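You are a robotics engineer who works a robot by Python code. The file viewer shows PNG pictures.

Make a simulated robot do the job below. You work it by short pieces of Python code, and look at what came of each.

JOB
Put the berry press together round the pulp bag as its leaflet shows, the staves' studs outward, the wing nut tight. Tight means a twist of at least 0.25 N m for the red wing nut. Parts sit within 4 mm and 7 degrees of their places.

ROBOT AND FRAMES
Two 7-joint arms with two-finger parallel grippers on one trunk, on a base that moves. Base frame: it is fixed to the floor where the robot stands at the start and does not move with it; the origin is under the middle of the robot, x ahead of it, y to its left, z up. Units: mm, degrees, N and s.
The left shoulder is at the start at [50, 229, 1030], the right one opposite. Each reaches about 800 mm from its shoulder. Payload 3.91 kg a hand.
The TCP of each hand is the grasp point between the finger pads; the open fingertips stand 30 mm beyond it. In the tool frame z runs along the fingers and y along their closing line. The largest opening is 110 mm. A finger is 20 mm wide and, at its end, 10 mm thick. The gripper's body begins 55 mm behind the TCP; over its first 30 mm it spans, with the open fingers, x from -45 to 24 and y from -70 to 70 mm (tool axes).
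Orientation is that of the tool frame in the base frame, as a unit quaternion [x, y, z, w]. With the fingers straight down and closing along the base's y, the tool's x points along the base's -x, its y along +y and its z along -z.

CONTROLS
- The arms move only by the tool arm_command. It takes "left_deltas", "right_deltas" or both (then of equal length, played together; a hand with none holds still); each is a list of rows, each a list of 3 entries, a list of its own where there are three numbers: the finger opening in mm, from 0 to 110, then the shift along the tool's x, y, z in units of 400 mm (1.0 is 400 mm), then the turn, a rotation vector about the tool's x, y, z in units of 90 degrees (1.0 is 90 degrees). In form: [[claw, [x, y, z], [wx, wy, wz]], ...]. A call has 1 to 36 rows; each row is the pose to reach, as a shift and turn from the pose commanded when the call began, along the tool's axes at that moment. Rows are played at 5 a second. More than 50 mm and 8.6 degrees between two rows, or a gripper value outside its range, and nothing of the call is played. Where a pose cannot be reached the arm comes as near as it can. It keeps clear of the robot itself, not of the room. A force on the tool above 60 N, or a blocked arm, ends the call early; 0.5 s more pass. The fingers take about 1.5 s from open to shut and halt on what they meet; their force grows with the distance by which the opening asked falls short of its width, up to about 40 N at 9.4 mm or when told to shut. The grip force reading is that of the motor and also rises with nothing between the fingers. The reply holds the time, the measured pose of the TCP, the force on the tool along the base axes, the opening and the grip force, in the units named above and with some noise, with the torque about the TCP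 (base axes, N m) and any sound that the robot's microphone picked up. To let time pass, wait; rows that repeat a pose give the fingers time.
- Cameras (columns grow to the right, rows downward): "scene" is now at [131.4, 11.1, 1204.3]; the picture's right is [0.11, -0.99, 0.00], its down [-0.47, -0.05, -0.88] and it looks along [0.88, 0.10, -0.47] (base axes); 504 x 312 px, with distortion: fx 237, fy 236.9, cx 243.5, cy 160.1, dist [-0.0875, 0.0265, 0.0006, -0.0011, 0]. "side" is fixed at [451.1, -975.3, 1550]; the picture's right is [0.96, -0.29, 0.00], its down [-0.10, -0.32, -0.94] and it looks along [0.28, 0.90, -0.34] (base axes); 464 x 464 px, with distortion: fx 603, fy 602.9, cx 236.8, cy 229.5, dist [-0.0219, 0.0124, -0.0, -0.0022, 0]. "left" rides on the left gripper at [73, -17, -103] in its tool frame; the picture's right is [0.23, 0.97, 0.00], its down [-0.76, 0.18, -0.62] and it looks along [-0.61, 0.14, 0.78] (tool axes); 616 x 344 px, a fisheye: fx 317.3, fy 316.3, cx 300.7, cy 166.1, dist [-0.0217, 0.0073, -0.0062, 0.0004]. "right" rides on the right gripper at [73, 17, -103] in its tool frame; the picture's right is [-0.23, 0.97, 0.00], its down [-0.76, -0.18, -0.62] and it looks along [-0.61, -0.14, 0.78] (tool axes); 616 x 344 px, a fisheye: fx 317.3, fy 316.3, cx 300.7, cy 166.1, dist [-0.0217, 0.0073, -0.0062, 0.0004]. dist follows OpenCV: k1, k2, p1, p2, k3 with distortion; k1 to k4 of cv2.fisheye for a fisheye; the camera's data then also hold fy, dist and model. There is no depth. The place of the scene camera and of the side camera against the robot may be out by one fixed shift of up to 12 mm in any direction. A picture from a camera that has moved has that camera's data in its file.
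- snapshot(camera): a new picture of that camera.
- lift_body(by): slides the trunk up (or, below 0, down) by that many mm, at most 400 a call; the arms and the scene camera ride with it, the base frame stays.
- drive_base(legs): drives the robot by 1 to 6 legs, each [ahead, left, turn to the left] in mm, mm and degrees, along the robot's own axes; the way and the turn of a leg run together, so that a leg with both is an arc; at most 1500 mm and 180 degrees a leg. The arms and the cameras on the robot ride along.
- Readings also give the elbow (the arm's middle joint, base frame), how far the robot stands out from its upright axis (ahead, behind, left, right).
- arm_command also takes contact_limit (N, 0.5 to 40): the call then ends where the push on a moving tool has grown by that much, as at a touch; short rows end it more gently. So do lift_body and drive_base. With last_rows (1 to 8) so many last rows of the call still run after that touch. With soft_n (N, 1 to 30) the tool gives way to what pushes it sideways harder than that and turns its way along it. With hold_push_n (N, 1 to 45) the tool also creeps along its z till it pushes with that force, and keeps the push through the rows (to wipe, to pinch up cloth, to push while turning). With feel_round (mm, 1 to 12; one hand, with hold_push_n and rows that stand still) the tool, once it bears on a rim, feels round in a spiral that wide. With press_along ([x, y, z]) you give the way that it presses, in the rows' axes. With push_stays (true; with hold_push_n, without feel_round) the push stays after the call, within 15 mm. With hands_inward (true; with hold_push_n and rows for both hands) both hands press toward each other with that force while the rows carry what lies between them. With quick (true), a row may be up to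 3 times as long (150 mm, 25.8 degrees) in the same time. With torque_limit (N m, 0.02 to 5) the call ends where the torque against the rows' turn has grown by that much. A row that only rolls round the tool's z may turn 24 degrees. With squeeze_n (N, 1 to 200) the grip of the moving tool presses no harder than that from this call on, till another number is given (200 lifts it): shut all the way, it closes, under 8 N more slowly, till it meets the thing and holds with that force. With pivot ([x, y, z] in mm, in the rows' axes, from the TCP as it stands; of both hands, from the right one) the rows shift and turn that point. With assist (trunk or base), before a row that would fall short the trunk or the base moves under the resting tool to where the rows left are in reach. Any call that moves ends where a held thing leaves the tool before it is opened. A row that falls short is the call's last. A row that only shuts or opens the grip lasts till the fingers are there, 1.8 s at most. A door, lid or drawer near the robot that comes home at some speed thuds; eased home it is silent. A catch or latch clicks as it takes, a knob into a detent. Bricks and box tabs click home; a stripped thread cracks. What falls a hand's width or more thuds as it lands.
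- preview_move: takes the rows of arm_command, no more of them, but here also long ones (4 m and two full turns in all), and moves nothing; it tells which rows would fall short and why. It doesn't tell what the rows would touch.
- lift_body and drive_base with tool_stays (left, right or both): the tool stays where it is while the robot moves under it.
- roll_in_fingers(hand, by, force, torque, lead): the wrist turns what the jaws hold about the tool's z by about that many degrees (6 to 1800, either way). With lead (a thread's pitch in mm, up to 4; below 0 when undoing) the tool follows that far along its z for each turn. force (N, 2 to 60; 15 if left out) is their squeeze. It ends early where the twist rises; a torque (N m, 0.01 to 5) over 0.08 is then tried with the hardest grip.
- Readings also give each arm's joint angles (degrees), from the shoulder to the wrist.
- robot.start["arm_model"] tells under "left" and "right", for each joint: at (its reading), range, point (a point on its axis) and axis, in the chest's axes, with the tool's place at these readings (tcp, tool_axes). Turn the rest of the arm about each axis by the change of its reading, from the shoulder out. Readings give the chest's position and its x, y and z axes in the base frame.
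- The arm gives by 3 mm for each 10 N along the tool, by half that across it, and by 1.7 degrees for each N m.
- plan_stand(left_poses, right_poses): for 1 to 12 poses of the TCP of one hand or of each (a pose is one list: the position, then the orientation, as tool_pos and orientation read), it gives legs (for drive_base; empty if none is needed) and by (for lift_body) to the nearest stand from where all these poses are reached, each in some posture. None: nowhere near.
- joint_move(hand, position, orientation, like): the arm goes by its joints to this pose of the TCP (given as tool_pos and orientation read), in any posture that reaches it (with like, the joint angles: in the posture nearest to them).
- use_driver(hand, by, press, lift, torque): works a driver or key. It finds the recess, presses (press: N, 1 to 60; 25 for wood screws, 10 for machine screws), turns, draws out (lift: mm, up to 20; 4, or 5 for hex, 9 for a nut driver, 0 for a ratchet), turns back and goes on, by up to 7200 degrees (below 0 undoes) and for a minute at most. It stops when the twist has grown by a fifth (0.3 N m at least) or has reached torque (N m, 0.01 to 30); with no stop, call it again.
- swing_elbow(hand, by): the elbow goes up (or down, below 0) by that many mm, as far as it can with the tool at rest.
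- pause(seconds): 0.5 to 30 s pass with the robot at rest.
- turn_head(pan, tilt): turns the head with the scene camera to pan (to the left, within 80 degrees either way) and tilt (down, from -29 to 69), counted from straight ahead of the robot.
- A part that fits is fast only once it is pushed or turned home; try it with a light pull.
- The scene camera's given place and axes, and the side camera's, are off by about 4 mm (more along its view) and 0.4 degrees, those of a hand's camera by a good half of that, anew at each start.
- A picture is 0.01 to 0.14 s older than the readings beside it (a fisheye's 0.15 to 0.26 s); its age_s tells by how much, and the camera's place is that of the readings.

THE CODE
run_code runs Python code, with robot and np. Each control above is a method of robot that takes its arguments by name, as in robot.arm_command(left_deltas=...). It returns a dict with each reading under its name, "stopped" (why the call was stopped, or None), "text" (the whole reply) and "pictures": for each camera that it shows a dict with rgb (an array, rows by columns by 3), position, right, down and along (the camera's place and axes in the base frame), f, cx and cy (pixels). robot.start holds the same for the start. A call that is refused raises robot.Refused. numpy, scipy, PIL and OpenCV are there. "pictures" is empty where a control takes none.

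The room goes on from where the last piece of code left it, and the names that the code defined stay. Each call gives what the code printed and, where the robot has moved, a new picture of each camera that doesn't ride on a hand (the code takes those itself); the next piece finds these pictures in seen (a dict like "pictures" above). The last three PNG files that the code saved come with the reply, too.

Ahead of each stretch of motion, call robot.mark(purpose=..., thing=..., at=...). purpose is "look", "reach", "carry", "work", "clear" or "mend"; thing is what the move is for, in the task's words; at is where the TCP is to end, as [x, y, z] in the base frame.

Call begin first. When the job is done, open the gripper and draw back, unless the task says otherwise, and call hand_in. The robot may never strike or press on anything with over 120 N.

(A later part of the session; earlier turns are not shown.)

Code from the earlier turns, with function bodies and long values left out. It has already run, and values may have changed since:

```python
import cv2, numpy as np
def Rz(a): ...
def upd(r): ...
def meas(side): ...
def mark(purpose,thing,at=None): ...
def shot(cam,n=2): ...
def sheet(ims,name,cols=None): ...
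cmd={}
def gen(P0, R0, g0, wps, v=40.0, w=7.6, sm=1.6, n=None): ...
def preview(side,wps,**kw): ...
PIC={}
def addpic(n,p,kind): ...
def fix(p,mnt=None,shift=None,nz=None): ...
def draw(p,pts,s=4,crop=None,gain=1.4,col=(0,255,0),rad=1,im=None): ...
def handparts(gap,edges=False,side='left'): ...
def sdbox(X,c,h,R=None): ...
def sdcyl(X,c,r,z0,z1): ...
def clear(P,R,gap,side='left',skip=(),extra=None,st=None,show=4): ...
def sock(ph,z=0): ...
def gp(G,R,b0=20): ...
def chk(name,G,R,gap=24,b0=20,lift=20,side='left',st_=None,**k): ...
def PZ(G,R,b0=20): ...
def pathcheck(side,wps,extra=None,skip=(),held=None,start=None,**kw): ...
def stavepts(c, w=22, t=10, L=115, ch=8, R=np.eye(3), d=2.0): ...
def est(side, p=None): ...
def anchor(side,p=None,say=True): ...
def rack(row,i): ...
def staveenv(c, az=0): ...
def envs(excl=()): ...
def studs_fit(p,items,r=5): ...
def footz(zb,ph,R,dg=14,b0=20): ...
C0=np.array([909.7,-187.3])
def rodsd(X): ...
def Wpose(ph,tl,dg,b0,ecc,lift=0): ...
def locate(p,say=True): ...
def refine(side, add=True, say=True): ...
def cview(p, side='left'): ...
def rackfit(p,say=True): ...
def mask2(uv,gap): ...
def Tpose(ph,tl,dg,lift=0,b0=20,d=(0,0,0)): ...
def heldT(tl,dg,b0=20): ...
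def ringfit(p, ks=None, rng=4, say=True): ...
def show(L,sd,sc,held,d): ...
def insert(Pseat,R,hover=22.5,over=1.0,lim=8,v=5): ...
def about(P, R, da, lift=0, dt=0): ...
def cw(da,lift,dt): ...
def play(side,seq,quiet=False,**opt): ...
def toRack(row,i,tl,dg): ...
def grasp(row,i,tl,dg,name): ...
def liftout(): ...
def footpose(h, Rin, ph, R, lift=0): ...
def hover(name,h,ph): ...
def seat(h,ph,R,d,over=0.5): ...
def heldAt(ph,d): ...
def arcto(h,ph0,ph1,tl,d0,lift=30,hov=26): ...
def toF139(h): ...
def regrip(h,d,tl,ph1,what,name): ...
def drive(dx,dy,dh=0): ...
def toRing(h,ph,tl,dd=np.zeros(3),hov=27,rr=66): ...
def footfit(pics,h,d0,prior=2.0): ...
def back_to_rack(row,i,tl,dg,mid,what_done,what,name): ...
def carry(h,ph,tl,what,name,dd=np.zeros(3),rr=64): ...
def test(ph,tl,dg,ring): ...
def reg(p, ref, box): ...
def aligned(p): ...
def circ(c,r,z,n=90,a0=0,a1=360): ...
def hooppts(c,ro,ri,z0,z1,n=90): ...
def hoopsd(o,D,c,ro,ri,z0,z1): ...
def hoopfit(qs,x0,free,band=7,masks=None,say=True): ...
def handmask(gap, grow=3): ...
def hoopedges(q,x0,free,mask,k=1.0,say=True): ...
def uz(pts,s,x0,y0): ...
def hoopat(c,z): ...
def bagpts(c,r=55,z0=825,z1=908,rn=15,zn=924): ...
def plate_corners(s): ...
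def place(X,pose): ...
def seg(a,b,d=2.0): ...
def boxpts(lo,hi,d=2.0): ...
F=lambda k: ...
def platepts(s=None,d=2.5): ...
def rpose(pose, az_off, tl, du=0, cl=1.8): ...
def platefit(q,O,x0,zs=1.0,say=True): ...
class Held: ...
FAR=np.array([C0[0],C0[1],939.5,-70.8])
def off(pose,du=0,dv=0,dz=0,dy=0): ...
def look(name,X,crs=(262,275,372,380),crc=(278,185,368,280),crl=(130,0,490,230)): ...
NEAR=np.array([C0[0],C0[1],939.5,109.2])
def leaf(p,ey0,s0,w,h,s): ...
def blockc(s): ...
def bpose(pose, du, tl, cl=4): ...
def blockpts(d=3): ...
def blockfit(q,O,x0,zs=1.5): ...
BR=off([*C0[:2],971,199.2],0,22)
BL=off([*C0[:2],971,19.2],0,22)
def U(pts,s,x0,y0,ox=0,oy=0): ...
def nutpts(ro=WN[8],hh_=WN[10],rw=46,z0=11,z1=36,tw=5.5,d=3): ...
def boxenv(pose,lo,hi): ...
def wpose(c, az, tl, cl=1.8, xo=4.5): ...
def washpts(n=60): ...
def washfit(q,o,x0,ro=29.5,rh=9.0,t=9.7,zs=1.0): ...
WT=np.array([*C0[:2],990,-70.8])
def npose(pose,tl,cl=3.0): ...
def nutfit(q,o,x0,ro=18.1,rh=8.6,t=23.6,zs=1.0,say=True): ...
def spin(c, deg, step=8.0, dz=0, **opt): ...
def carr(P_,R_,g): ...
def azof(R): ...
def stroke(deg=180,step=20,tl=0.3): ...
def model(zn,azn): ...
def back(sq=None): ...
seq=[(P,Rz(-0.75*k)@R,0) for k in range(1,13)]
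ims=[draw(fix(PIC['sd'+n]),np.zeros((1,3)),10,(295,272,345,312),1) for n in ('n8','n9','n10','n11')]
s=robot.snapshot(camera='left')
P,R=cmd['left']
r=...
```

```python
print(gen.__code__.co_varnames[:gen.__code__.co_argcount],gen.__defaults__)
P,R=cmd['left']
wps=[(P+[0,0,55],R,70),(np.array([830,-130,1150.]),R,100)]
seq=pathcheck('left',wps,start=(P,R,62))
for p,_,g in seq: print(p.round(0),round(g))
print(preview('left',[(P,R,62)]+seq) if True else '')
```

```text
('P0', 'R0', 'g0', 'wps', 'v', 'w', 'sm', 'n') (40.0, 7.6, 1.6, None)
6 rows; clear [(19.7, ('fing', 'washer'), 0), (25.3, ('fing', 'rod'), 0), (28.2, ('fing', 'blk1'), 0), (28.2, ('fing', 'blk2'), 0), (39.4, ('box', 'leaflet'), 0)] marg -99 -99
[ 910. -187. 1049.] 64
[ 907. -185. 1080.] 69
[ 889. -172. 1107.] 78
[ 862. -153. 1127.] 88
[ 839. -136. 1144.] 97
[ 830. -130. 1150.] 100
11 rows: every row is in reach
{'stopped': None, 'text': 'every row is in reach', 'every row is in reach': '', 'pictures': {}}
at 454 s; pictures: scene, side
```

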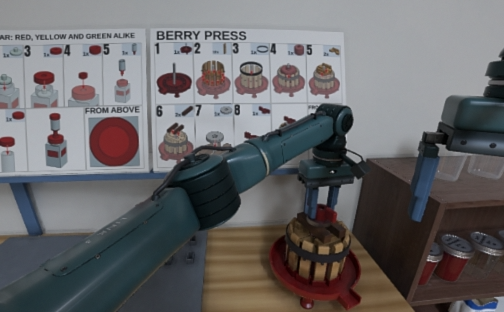

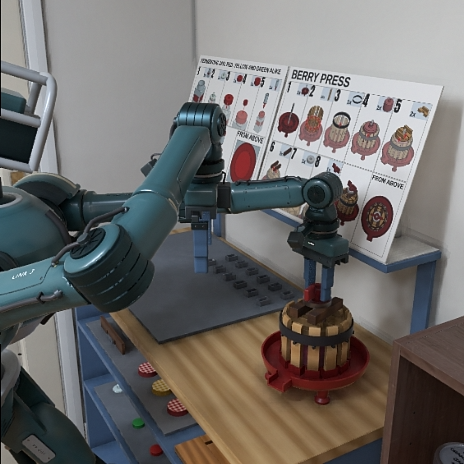

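```python
mark('clear','red wing nut',[830,-130,1150])
r=play('left',[(P,R,62)]+seq)
L=addpic('Lfin',shot('left',4),'left'); addpic('sdfin',shot('side',4),'side'); addpic('scfin',shot('scene',4),'scene')
qf=cview(L)
Z=np.zeros((1,3))
sheet([draw(qf,Z,3,(0,0,616,344),1)],'a.png')
sheet([draw(fix(PIC['sdfin']),Z,7,(250,270,385,415),1),draw(fix(PIC['scfin']),Z,8,(258,190,372,312),1)],'b.png')
```

```text
left t 456.1 P [ 829.9 -128.7 1149.2] az,tilt,roll (185.9, 0.3, -0.2) F [-0.4 -0.3  1.1] M [0.   0.01 0.  ] gap 100.1 gf 0.1 q [ 107   16  -78   66   99 -112   89] elb [ 775.  144. 1226.] cz 1132.1 stop None
    ["left joints allow a turn about the tool's z of: [260.0, -80.0]"]
at 456 s; pictures: scene, side, a.png, b.png
```

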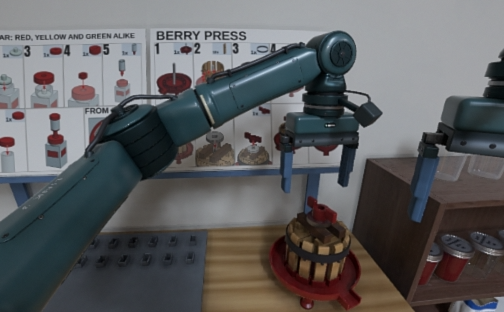

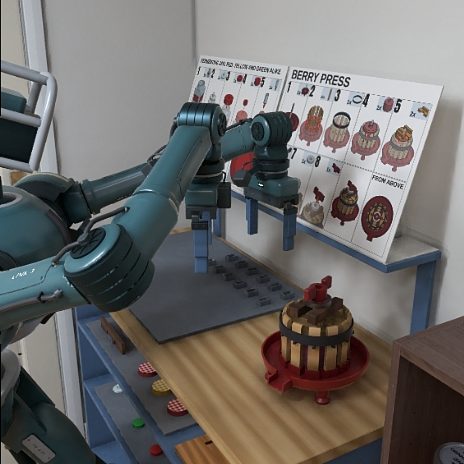

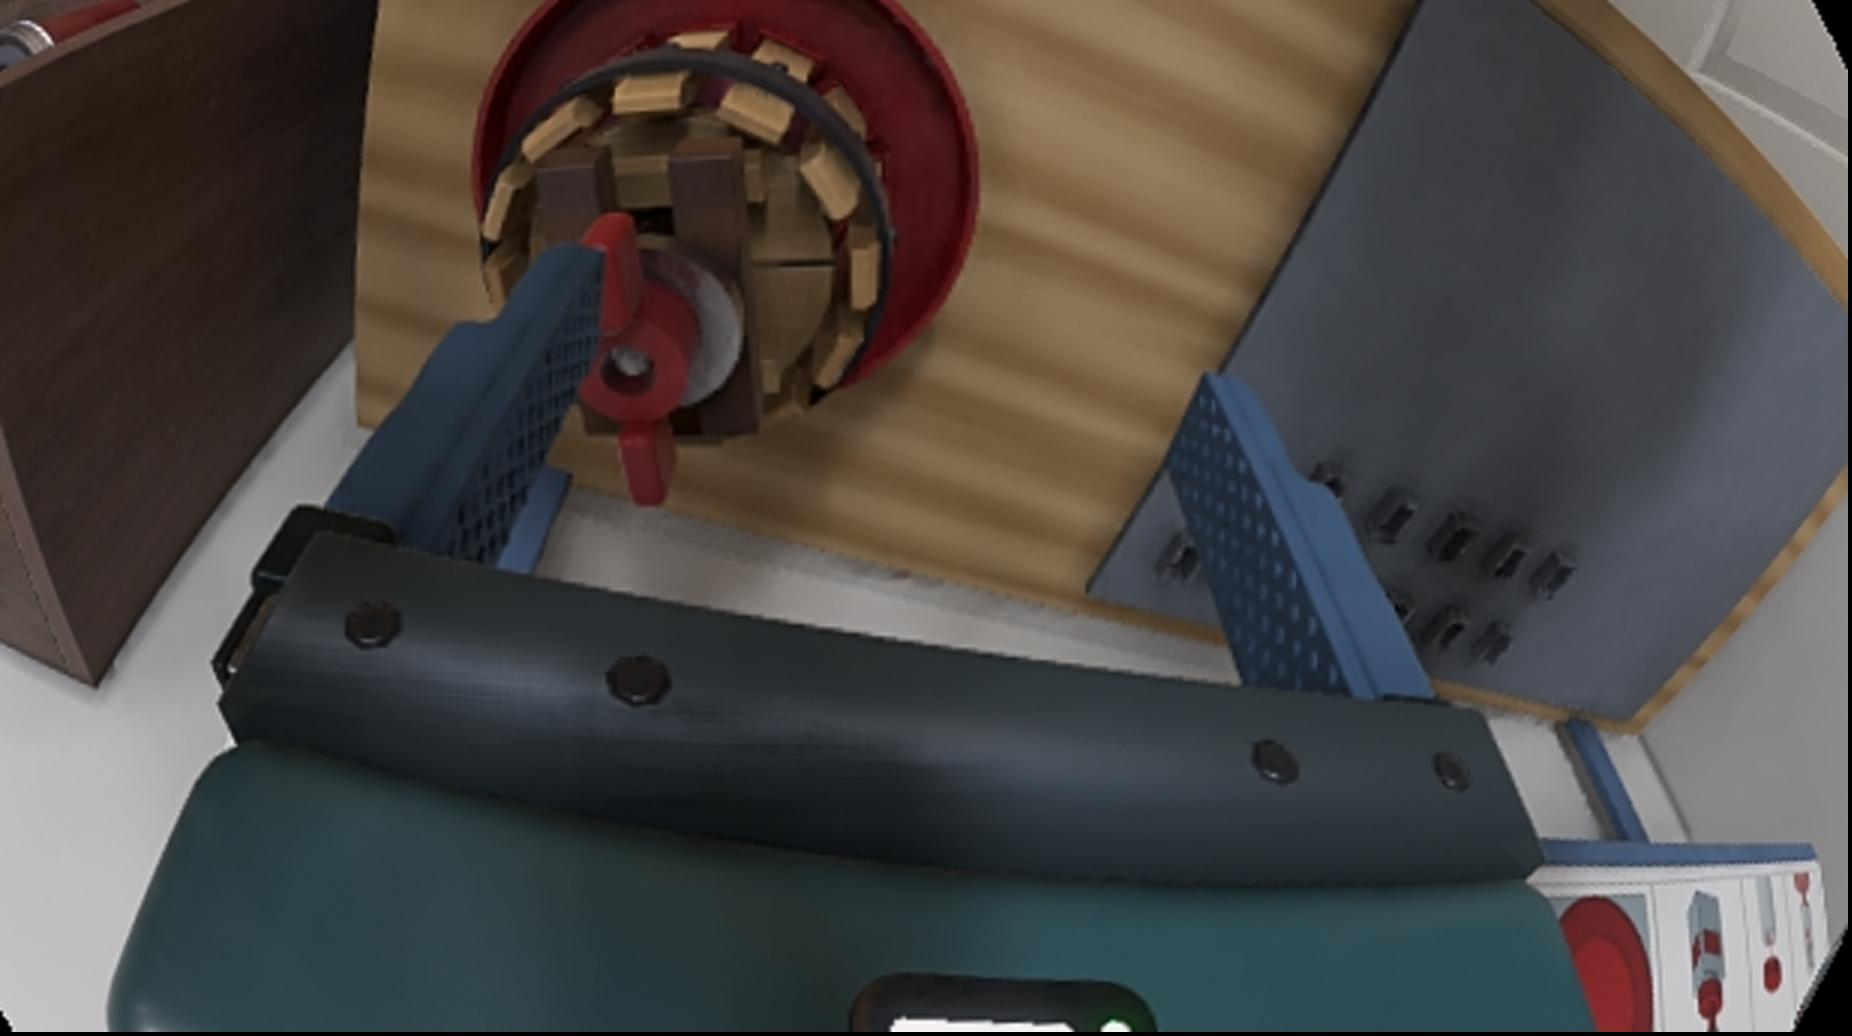

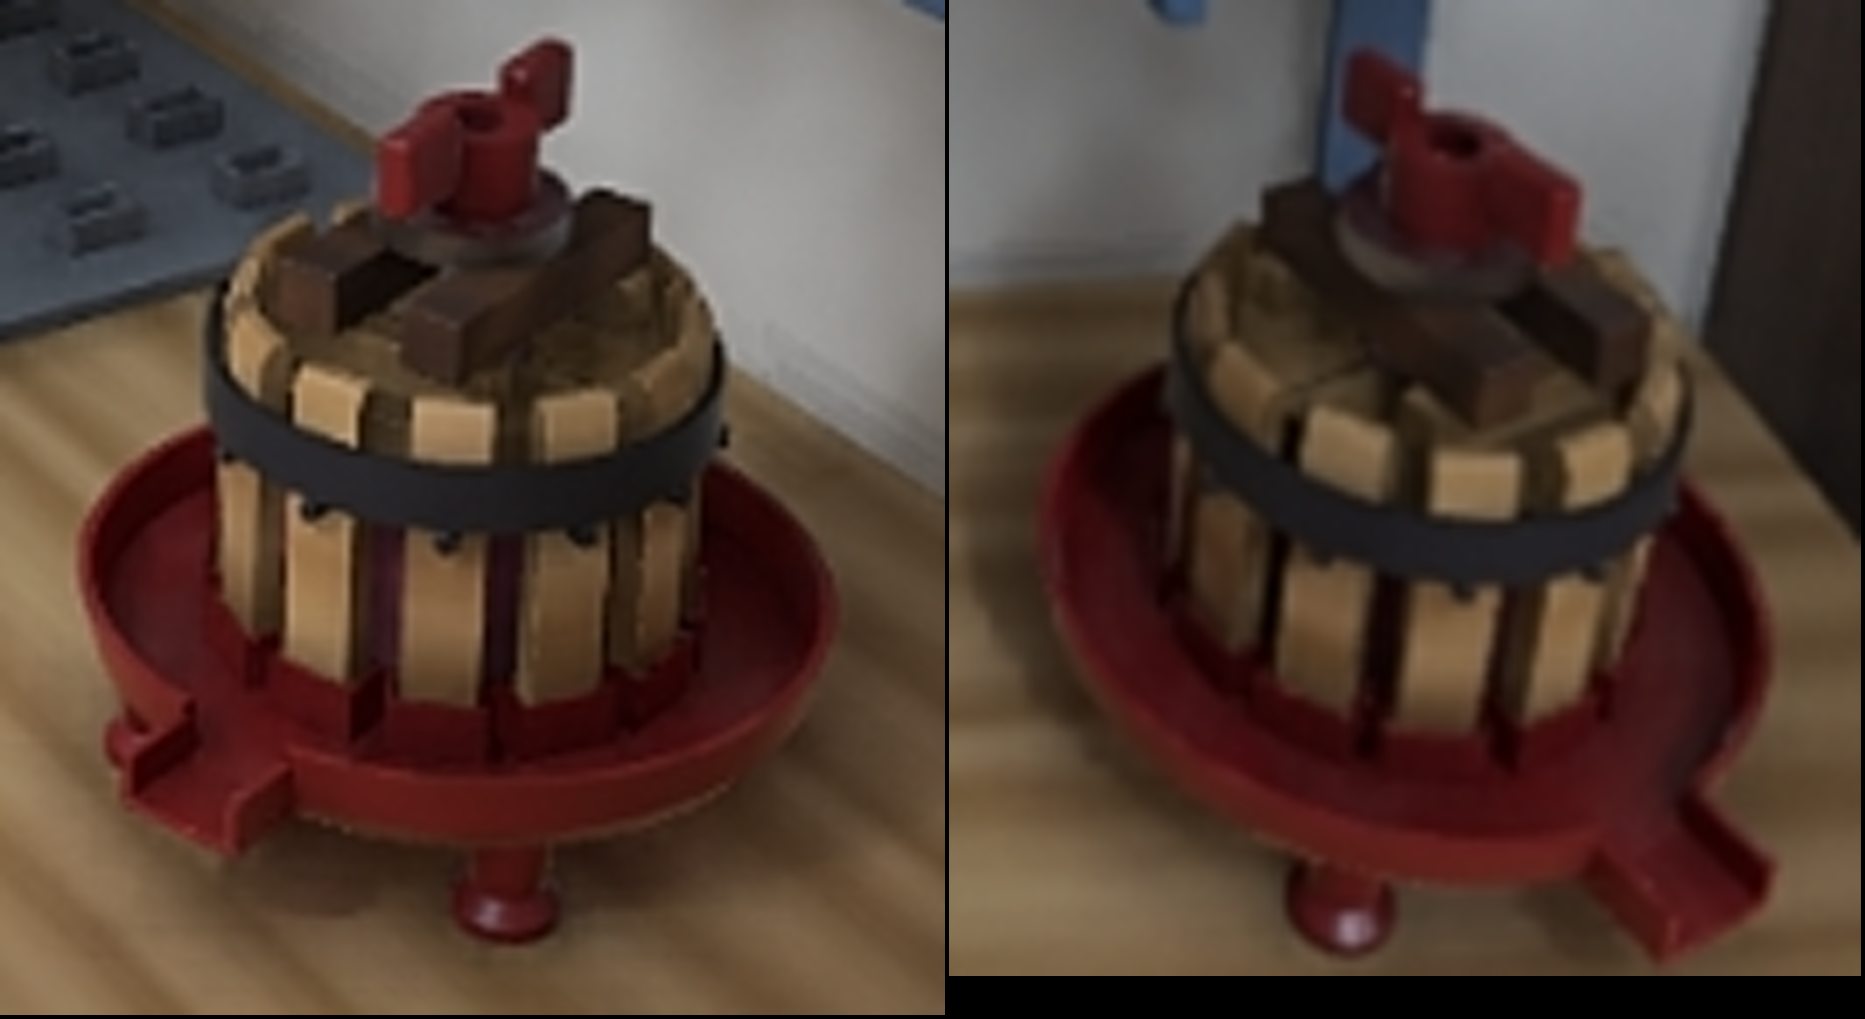

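```python
X=np.concatenate([place(nutpts(),np.r_[C0[:2],999.5,200.3])[::2],place(washpts(),WT),place(blockpts(),BR),place(blockpts(),BL)])
try: XP=np.concatenate([place(platepts(),FAR),place(platepts(),NEAR)])
except Exception as e: print(e); XP=np.zeros((1,3))
im=draw(qf,X,6,(140,0,330,180),1.4); im=draw(qf,XP,6,(140,0,330,180),col=(0,255,255),im=im); sheet([im],'a.png')
p=fix(PIC['sdfin']); im=draw(p,X,10,(270,270,365,350),1.4)
sheet([im,draw(p,Z,6,(280,95,440,260),1)],'b.png')
```

```text
at 456 s; pictures: a.png, b.png
```

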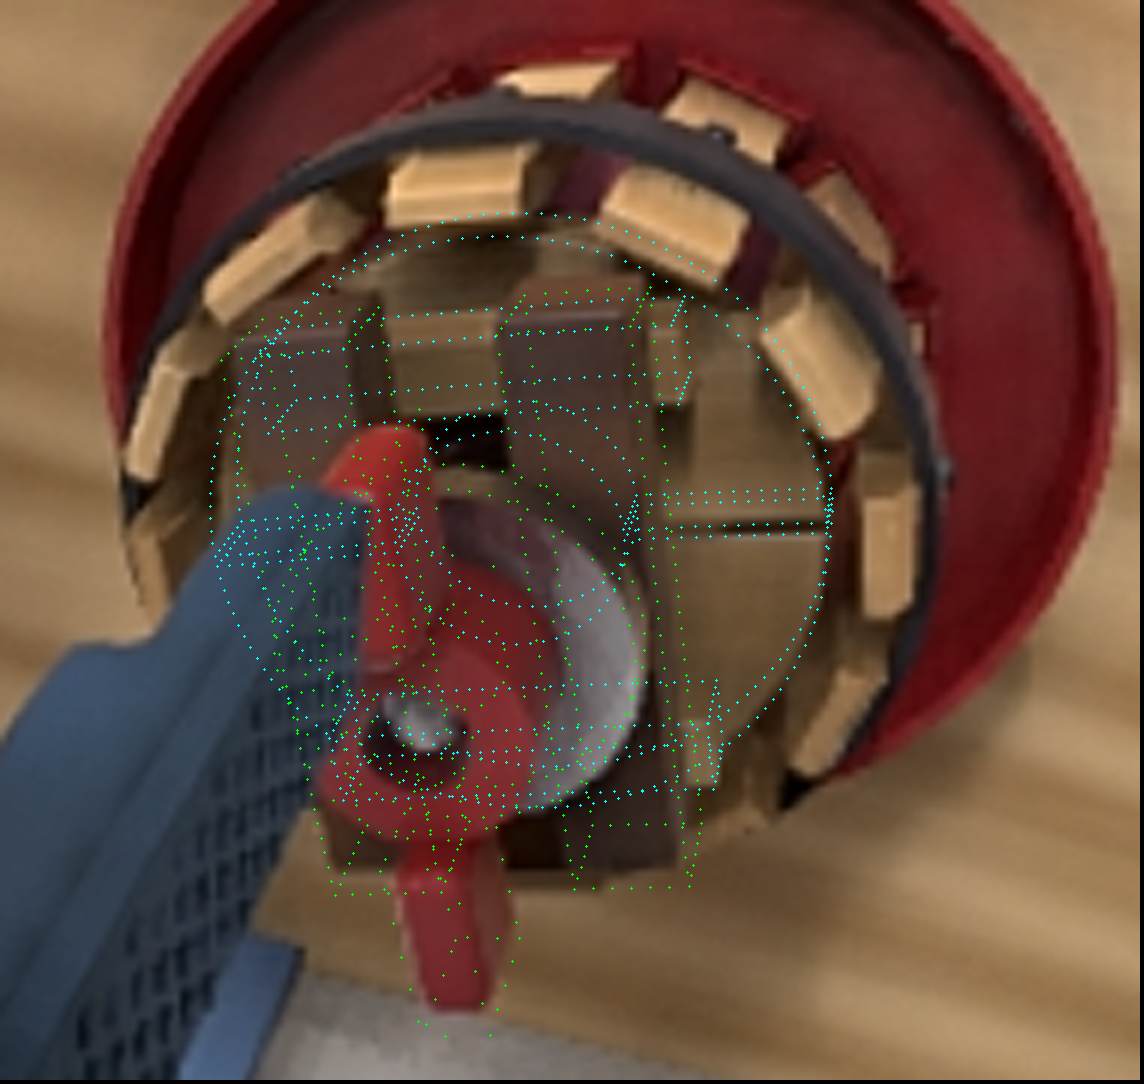

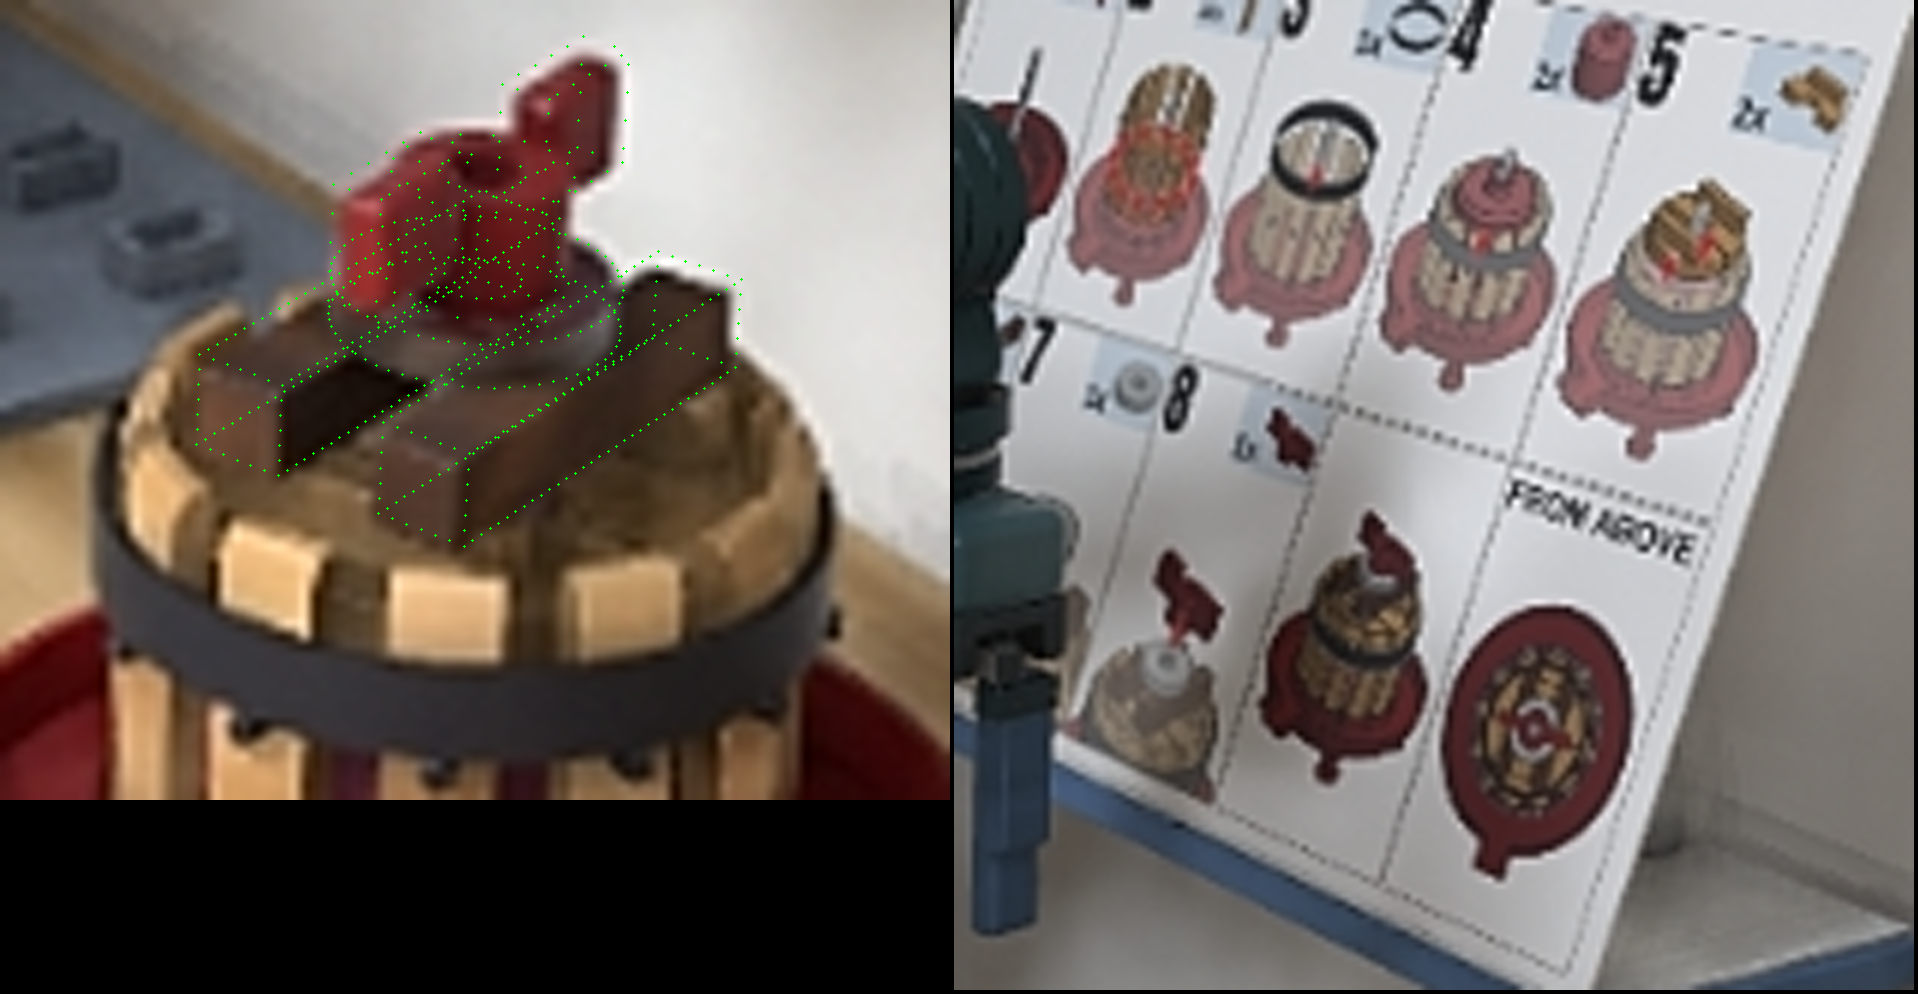

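```python
ks=list(PIC.keys()); print(len(ks),ks[:30])
a=draw(PIC['scn6'],Z,8,(145,22,350,110),1)
b=draw(PIC['sdn6'],Z,10,(280,70,445,125),1)
sheet([a],'a.png'); sheet([b],'b.png')
```

```text
226 ['sc0', 'sc1', 'sd', 'L0', 'L1', 'R0', 'R1', 'L2', 'sc2', 'L3', 'sc3', 'sd3', 'L4', 'L5', 'L6', 'L7', 'L8', 'L9', 'sd9', 'sc9', 'La', 'sda', 'sca', 'Lb', 'sdb', 'scb', 'Lc', 'Ld', 'sdd', 'scd']
at 456 s; pictures: a.png, b.png
```

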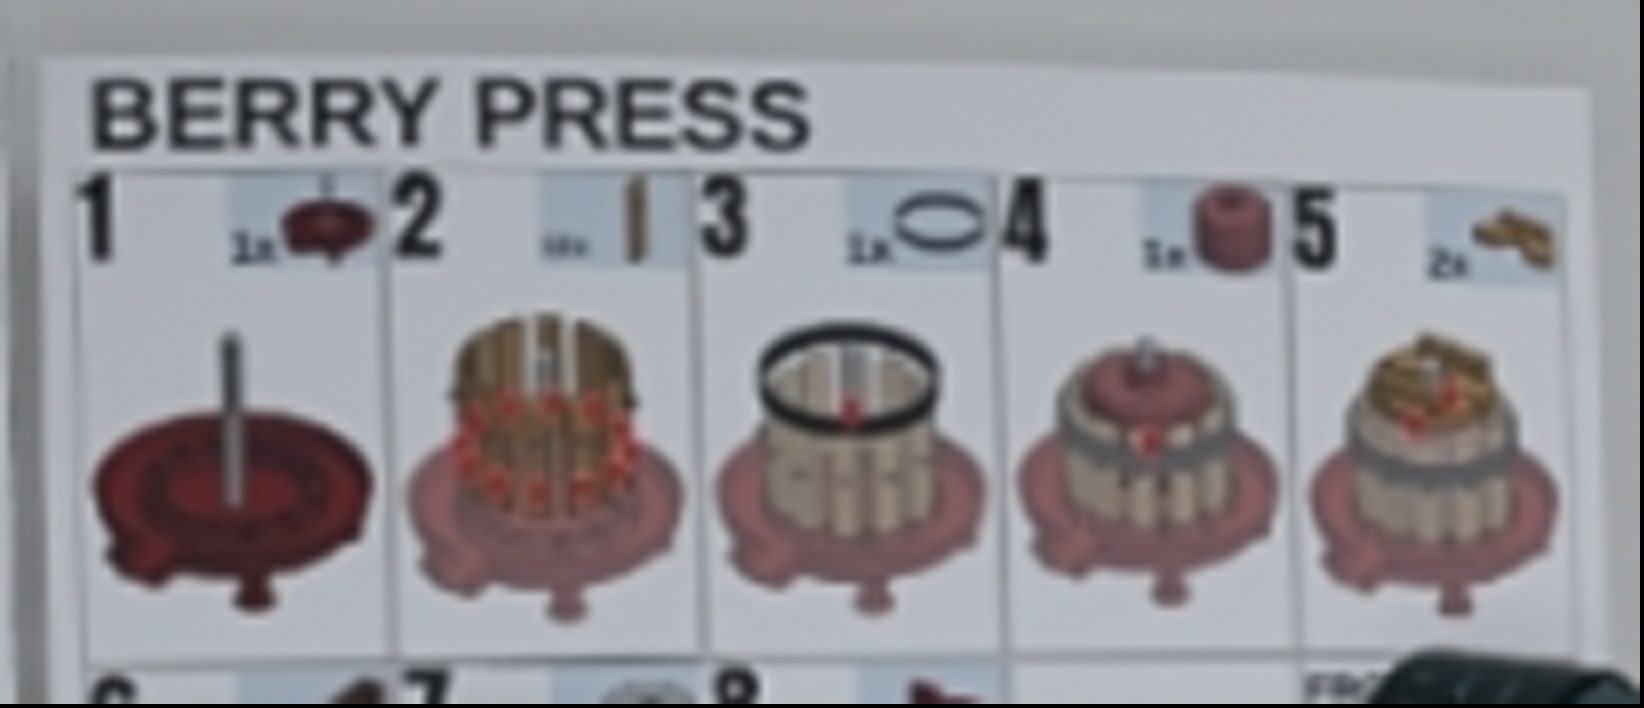

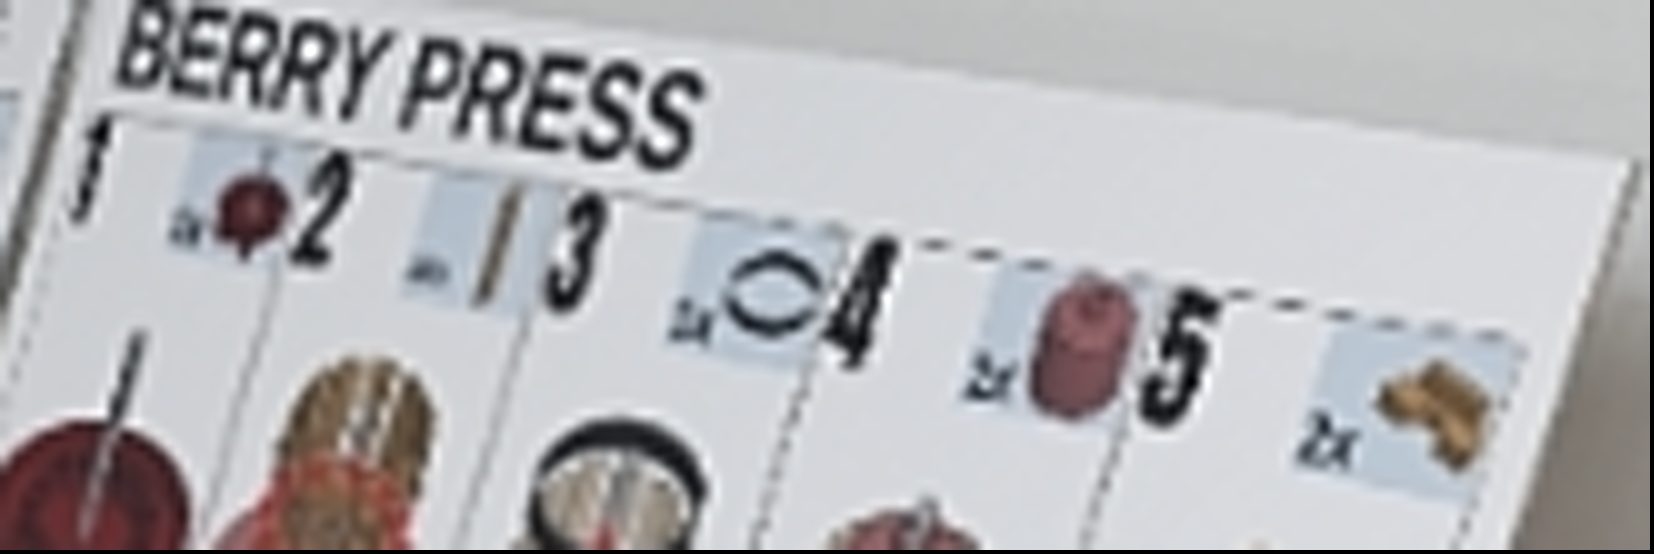

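Request:
hand_in()

```text
Handed in.
```

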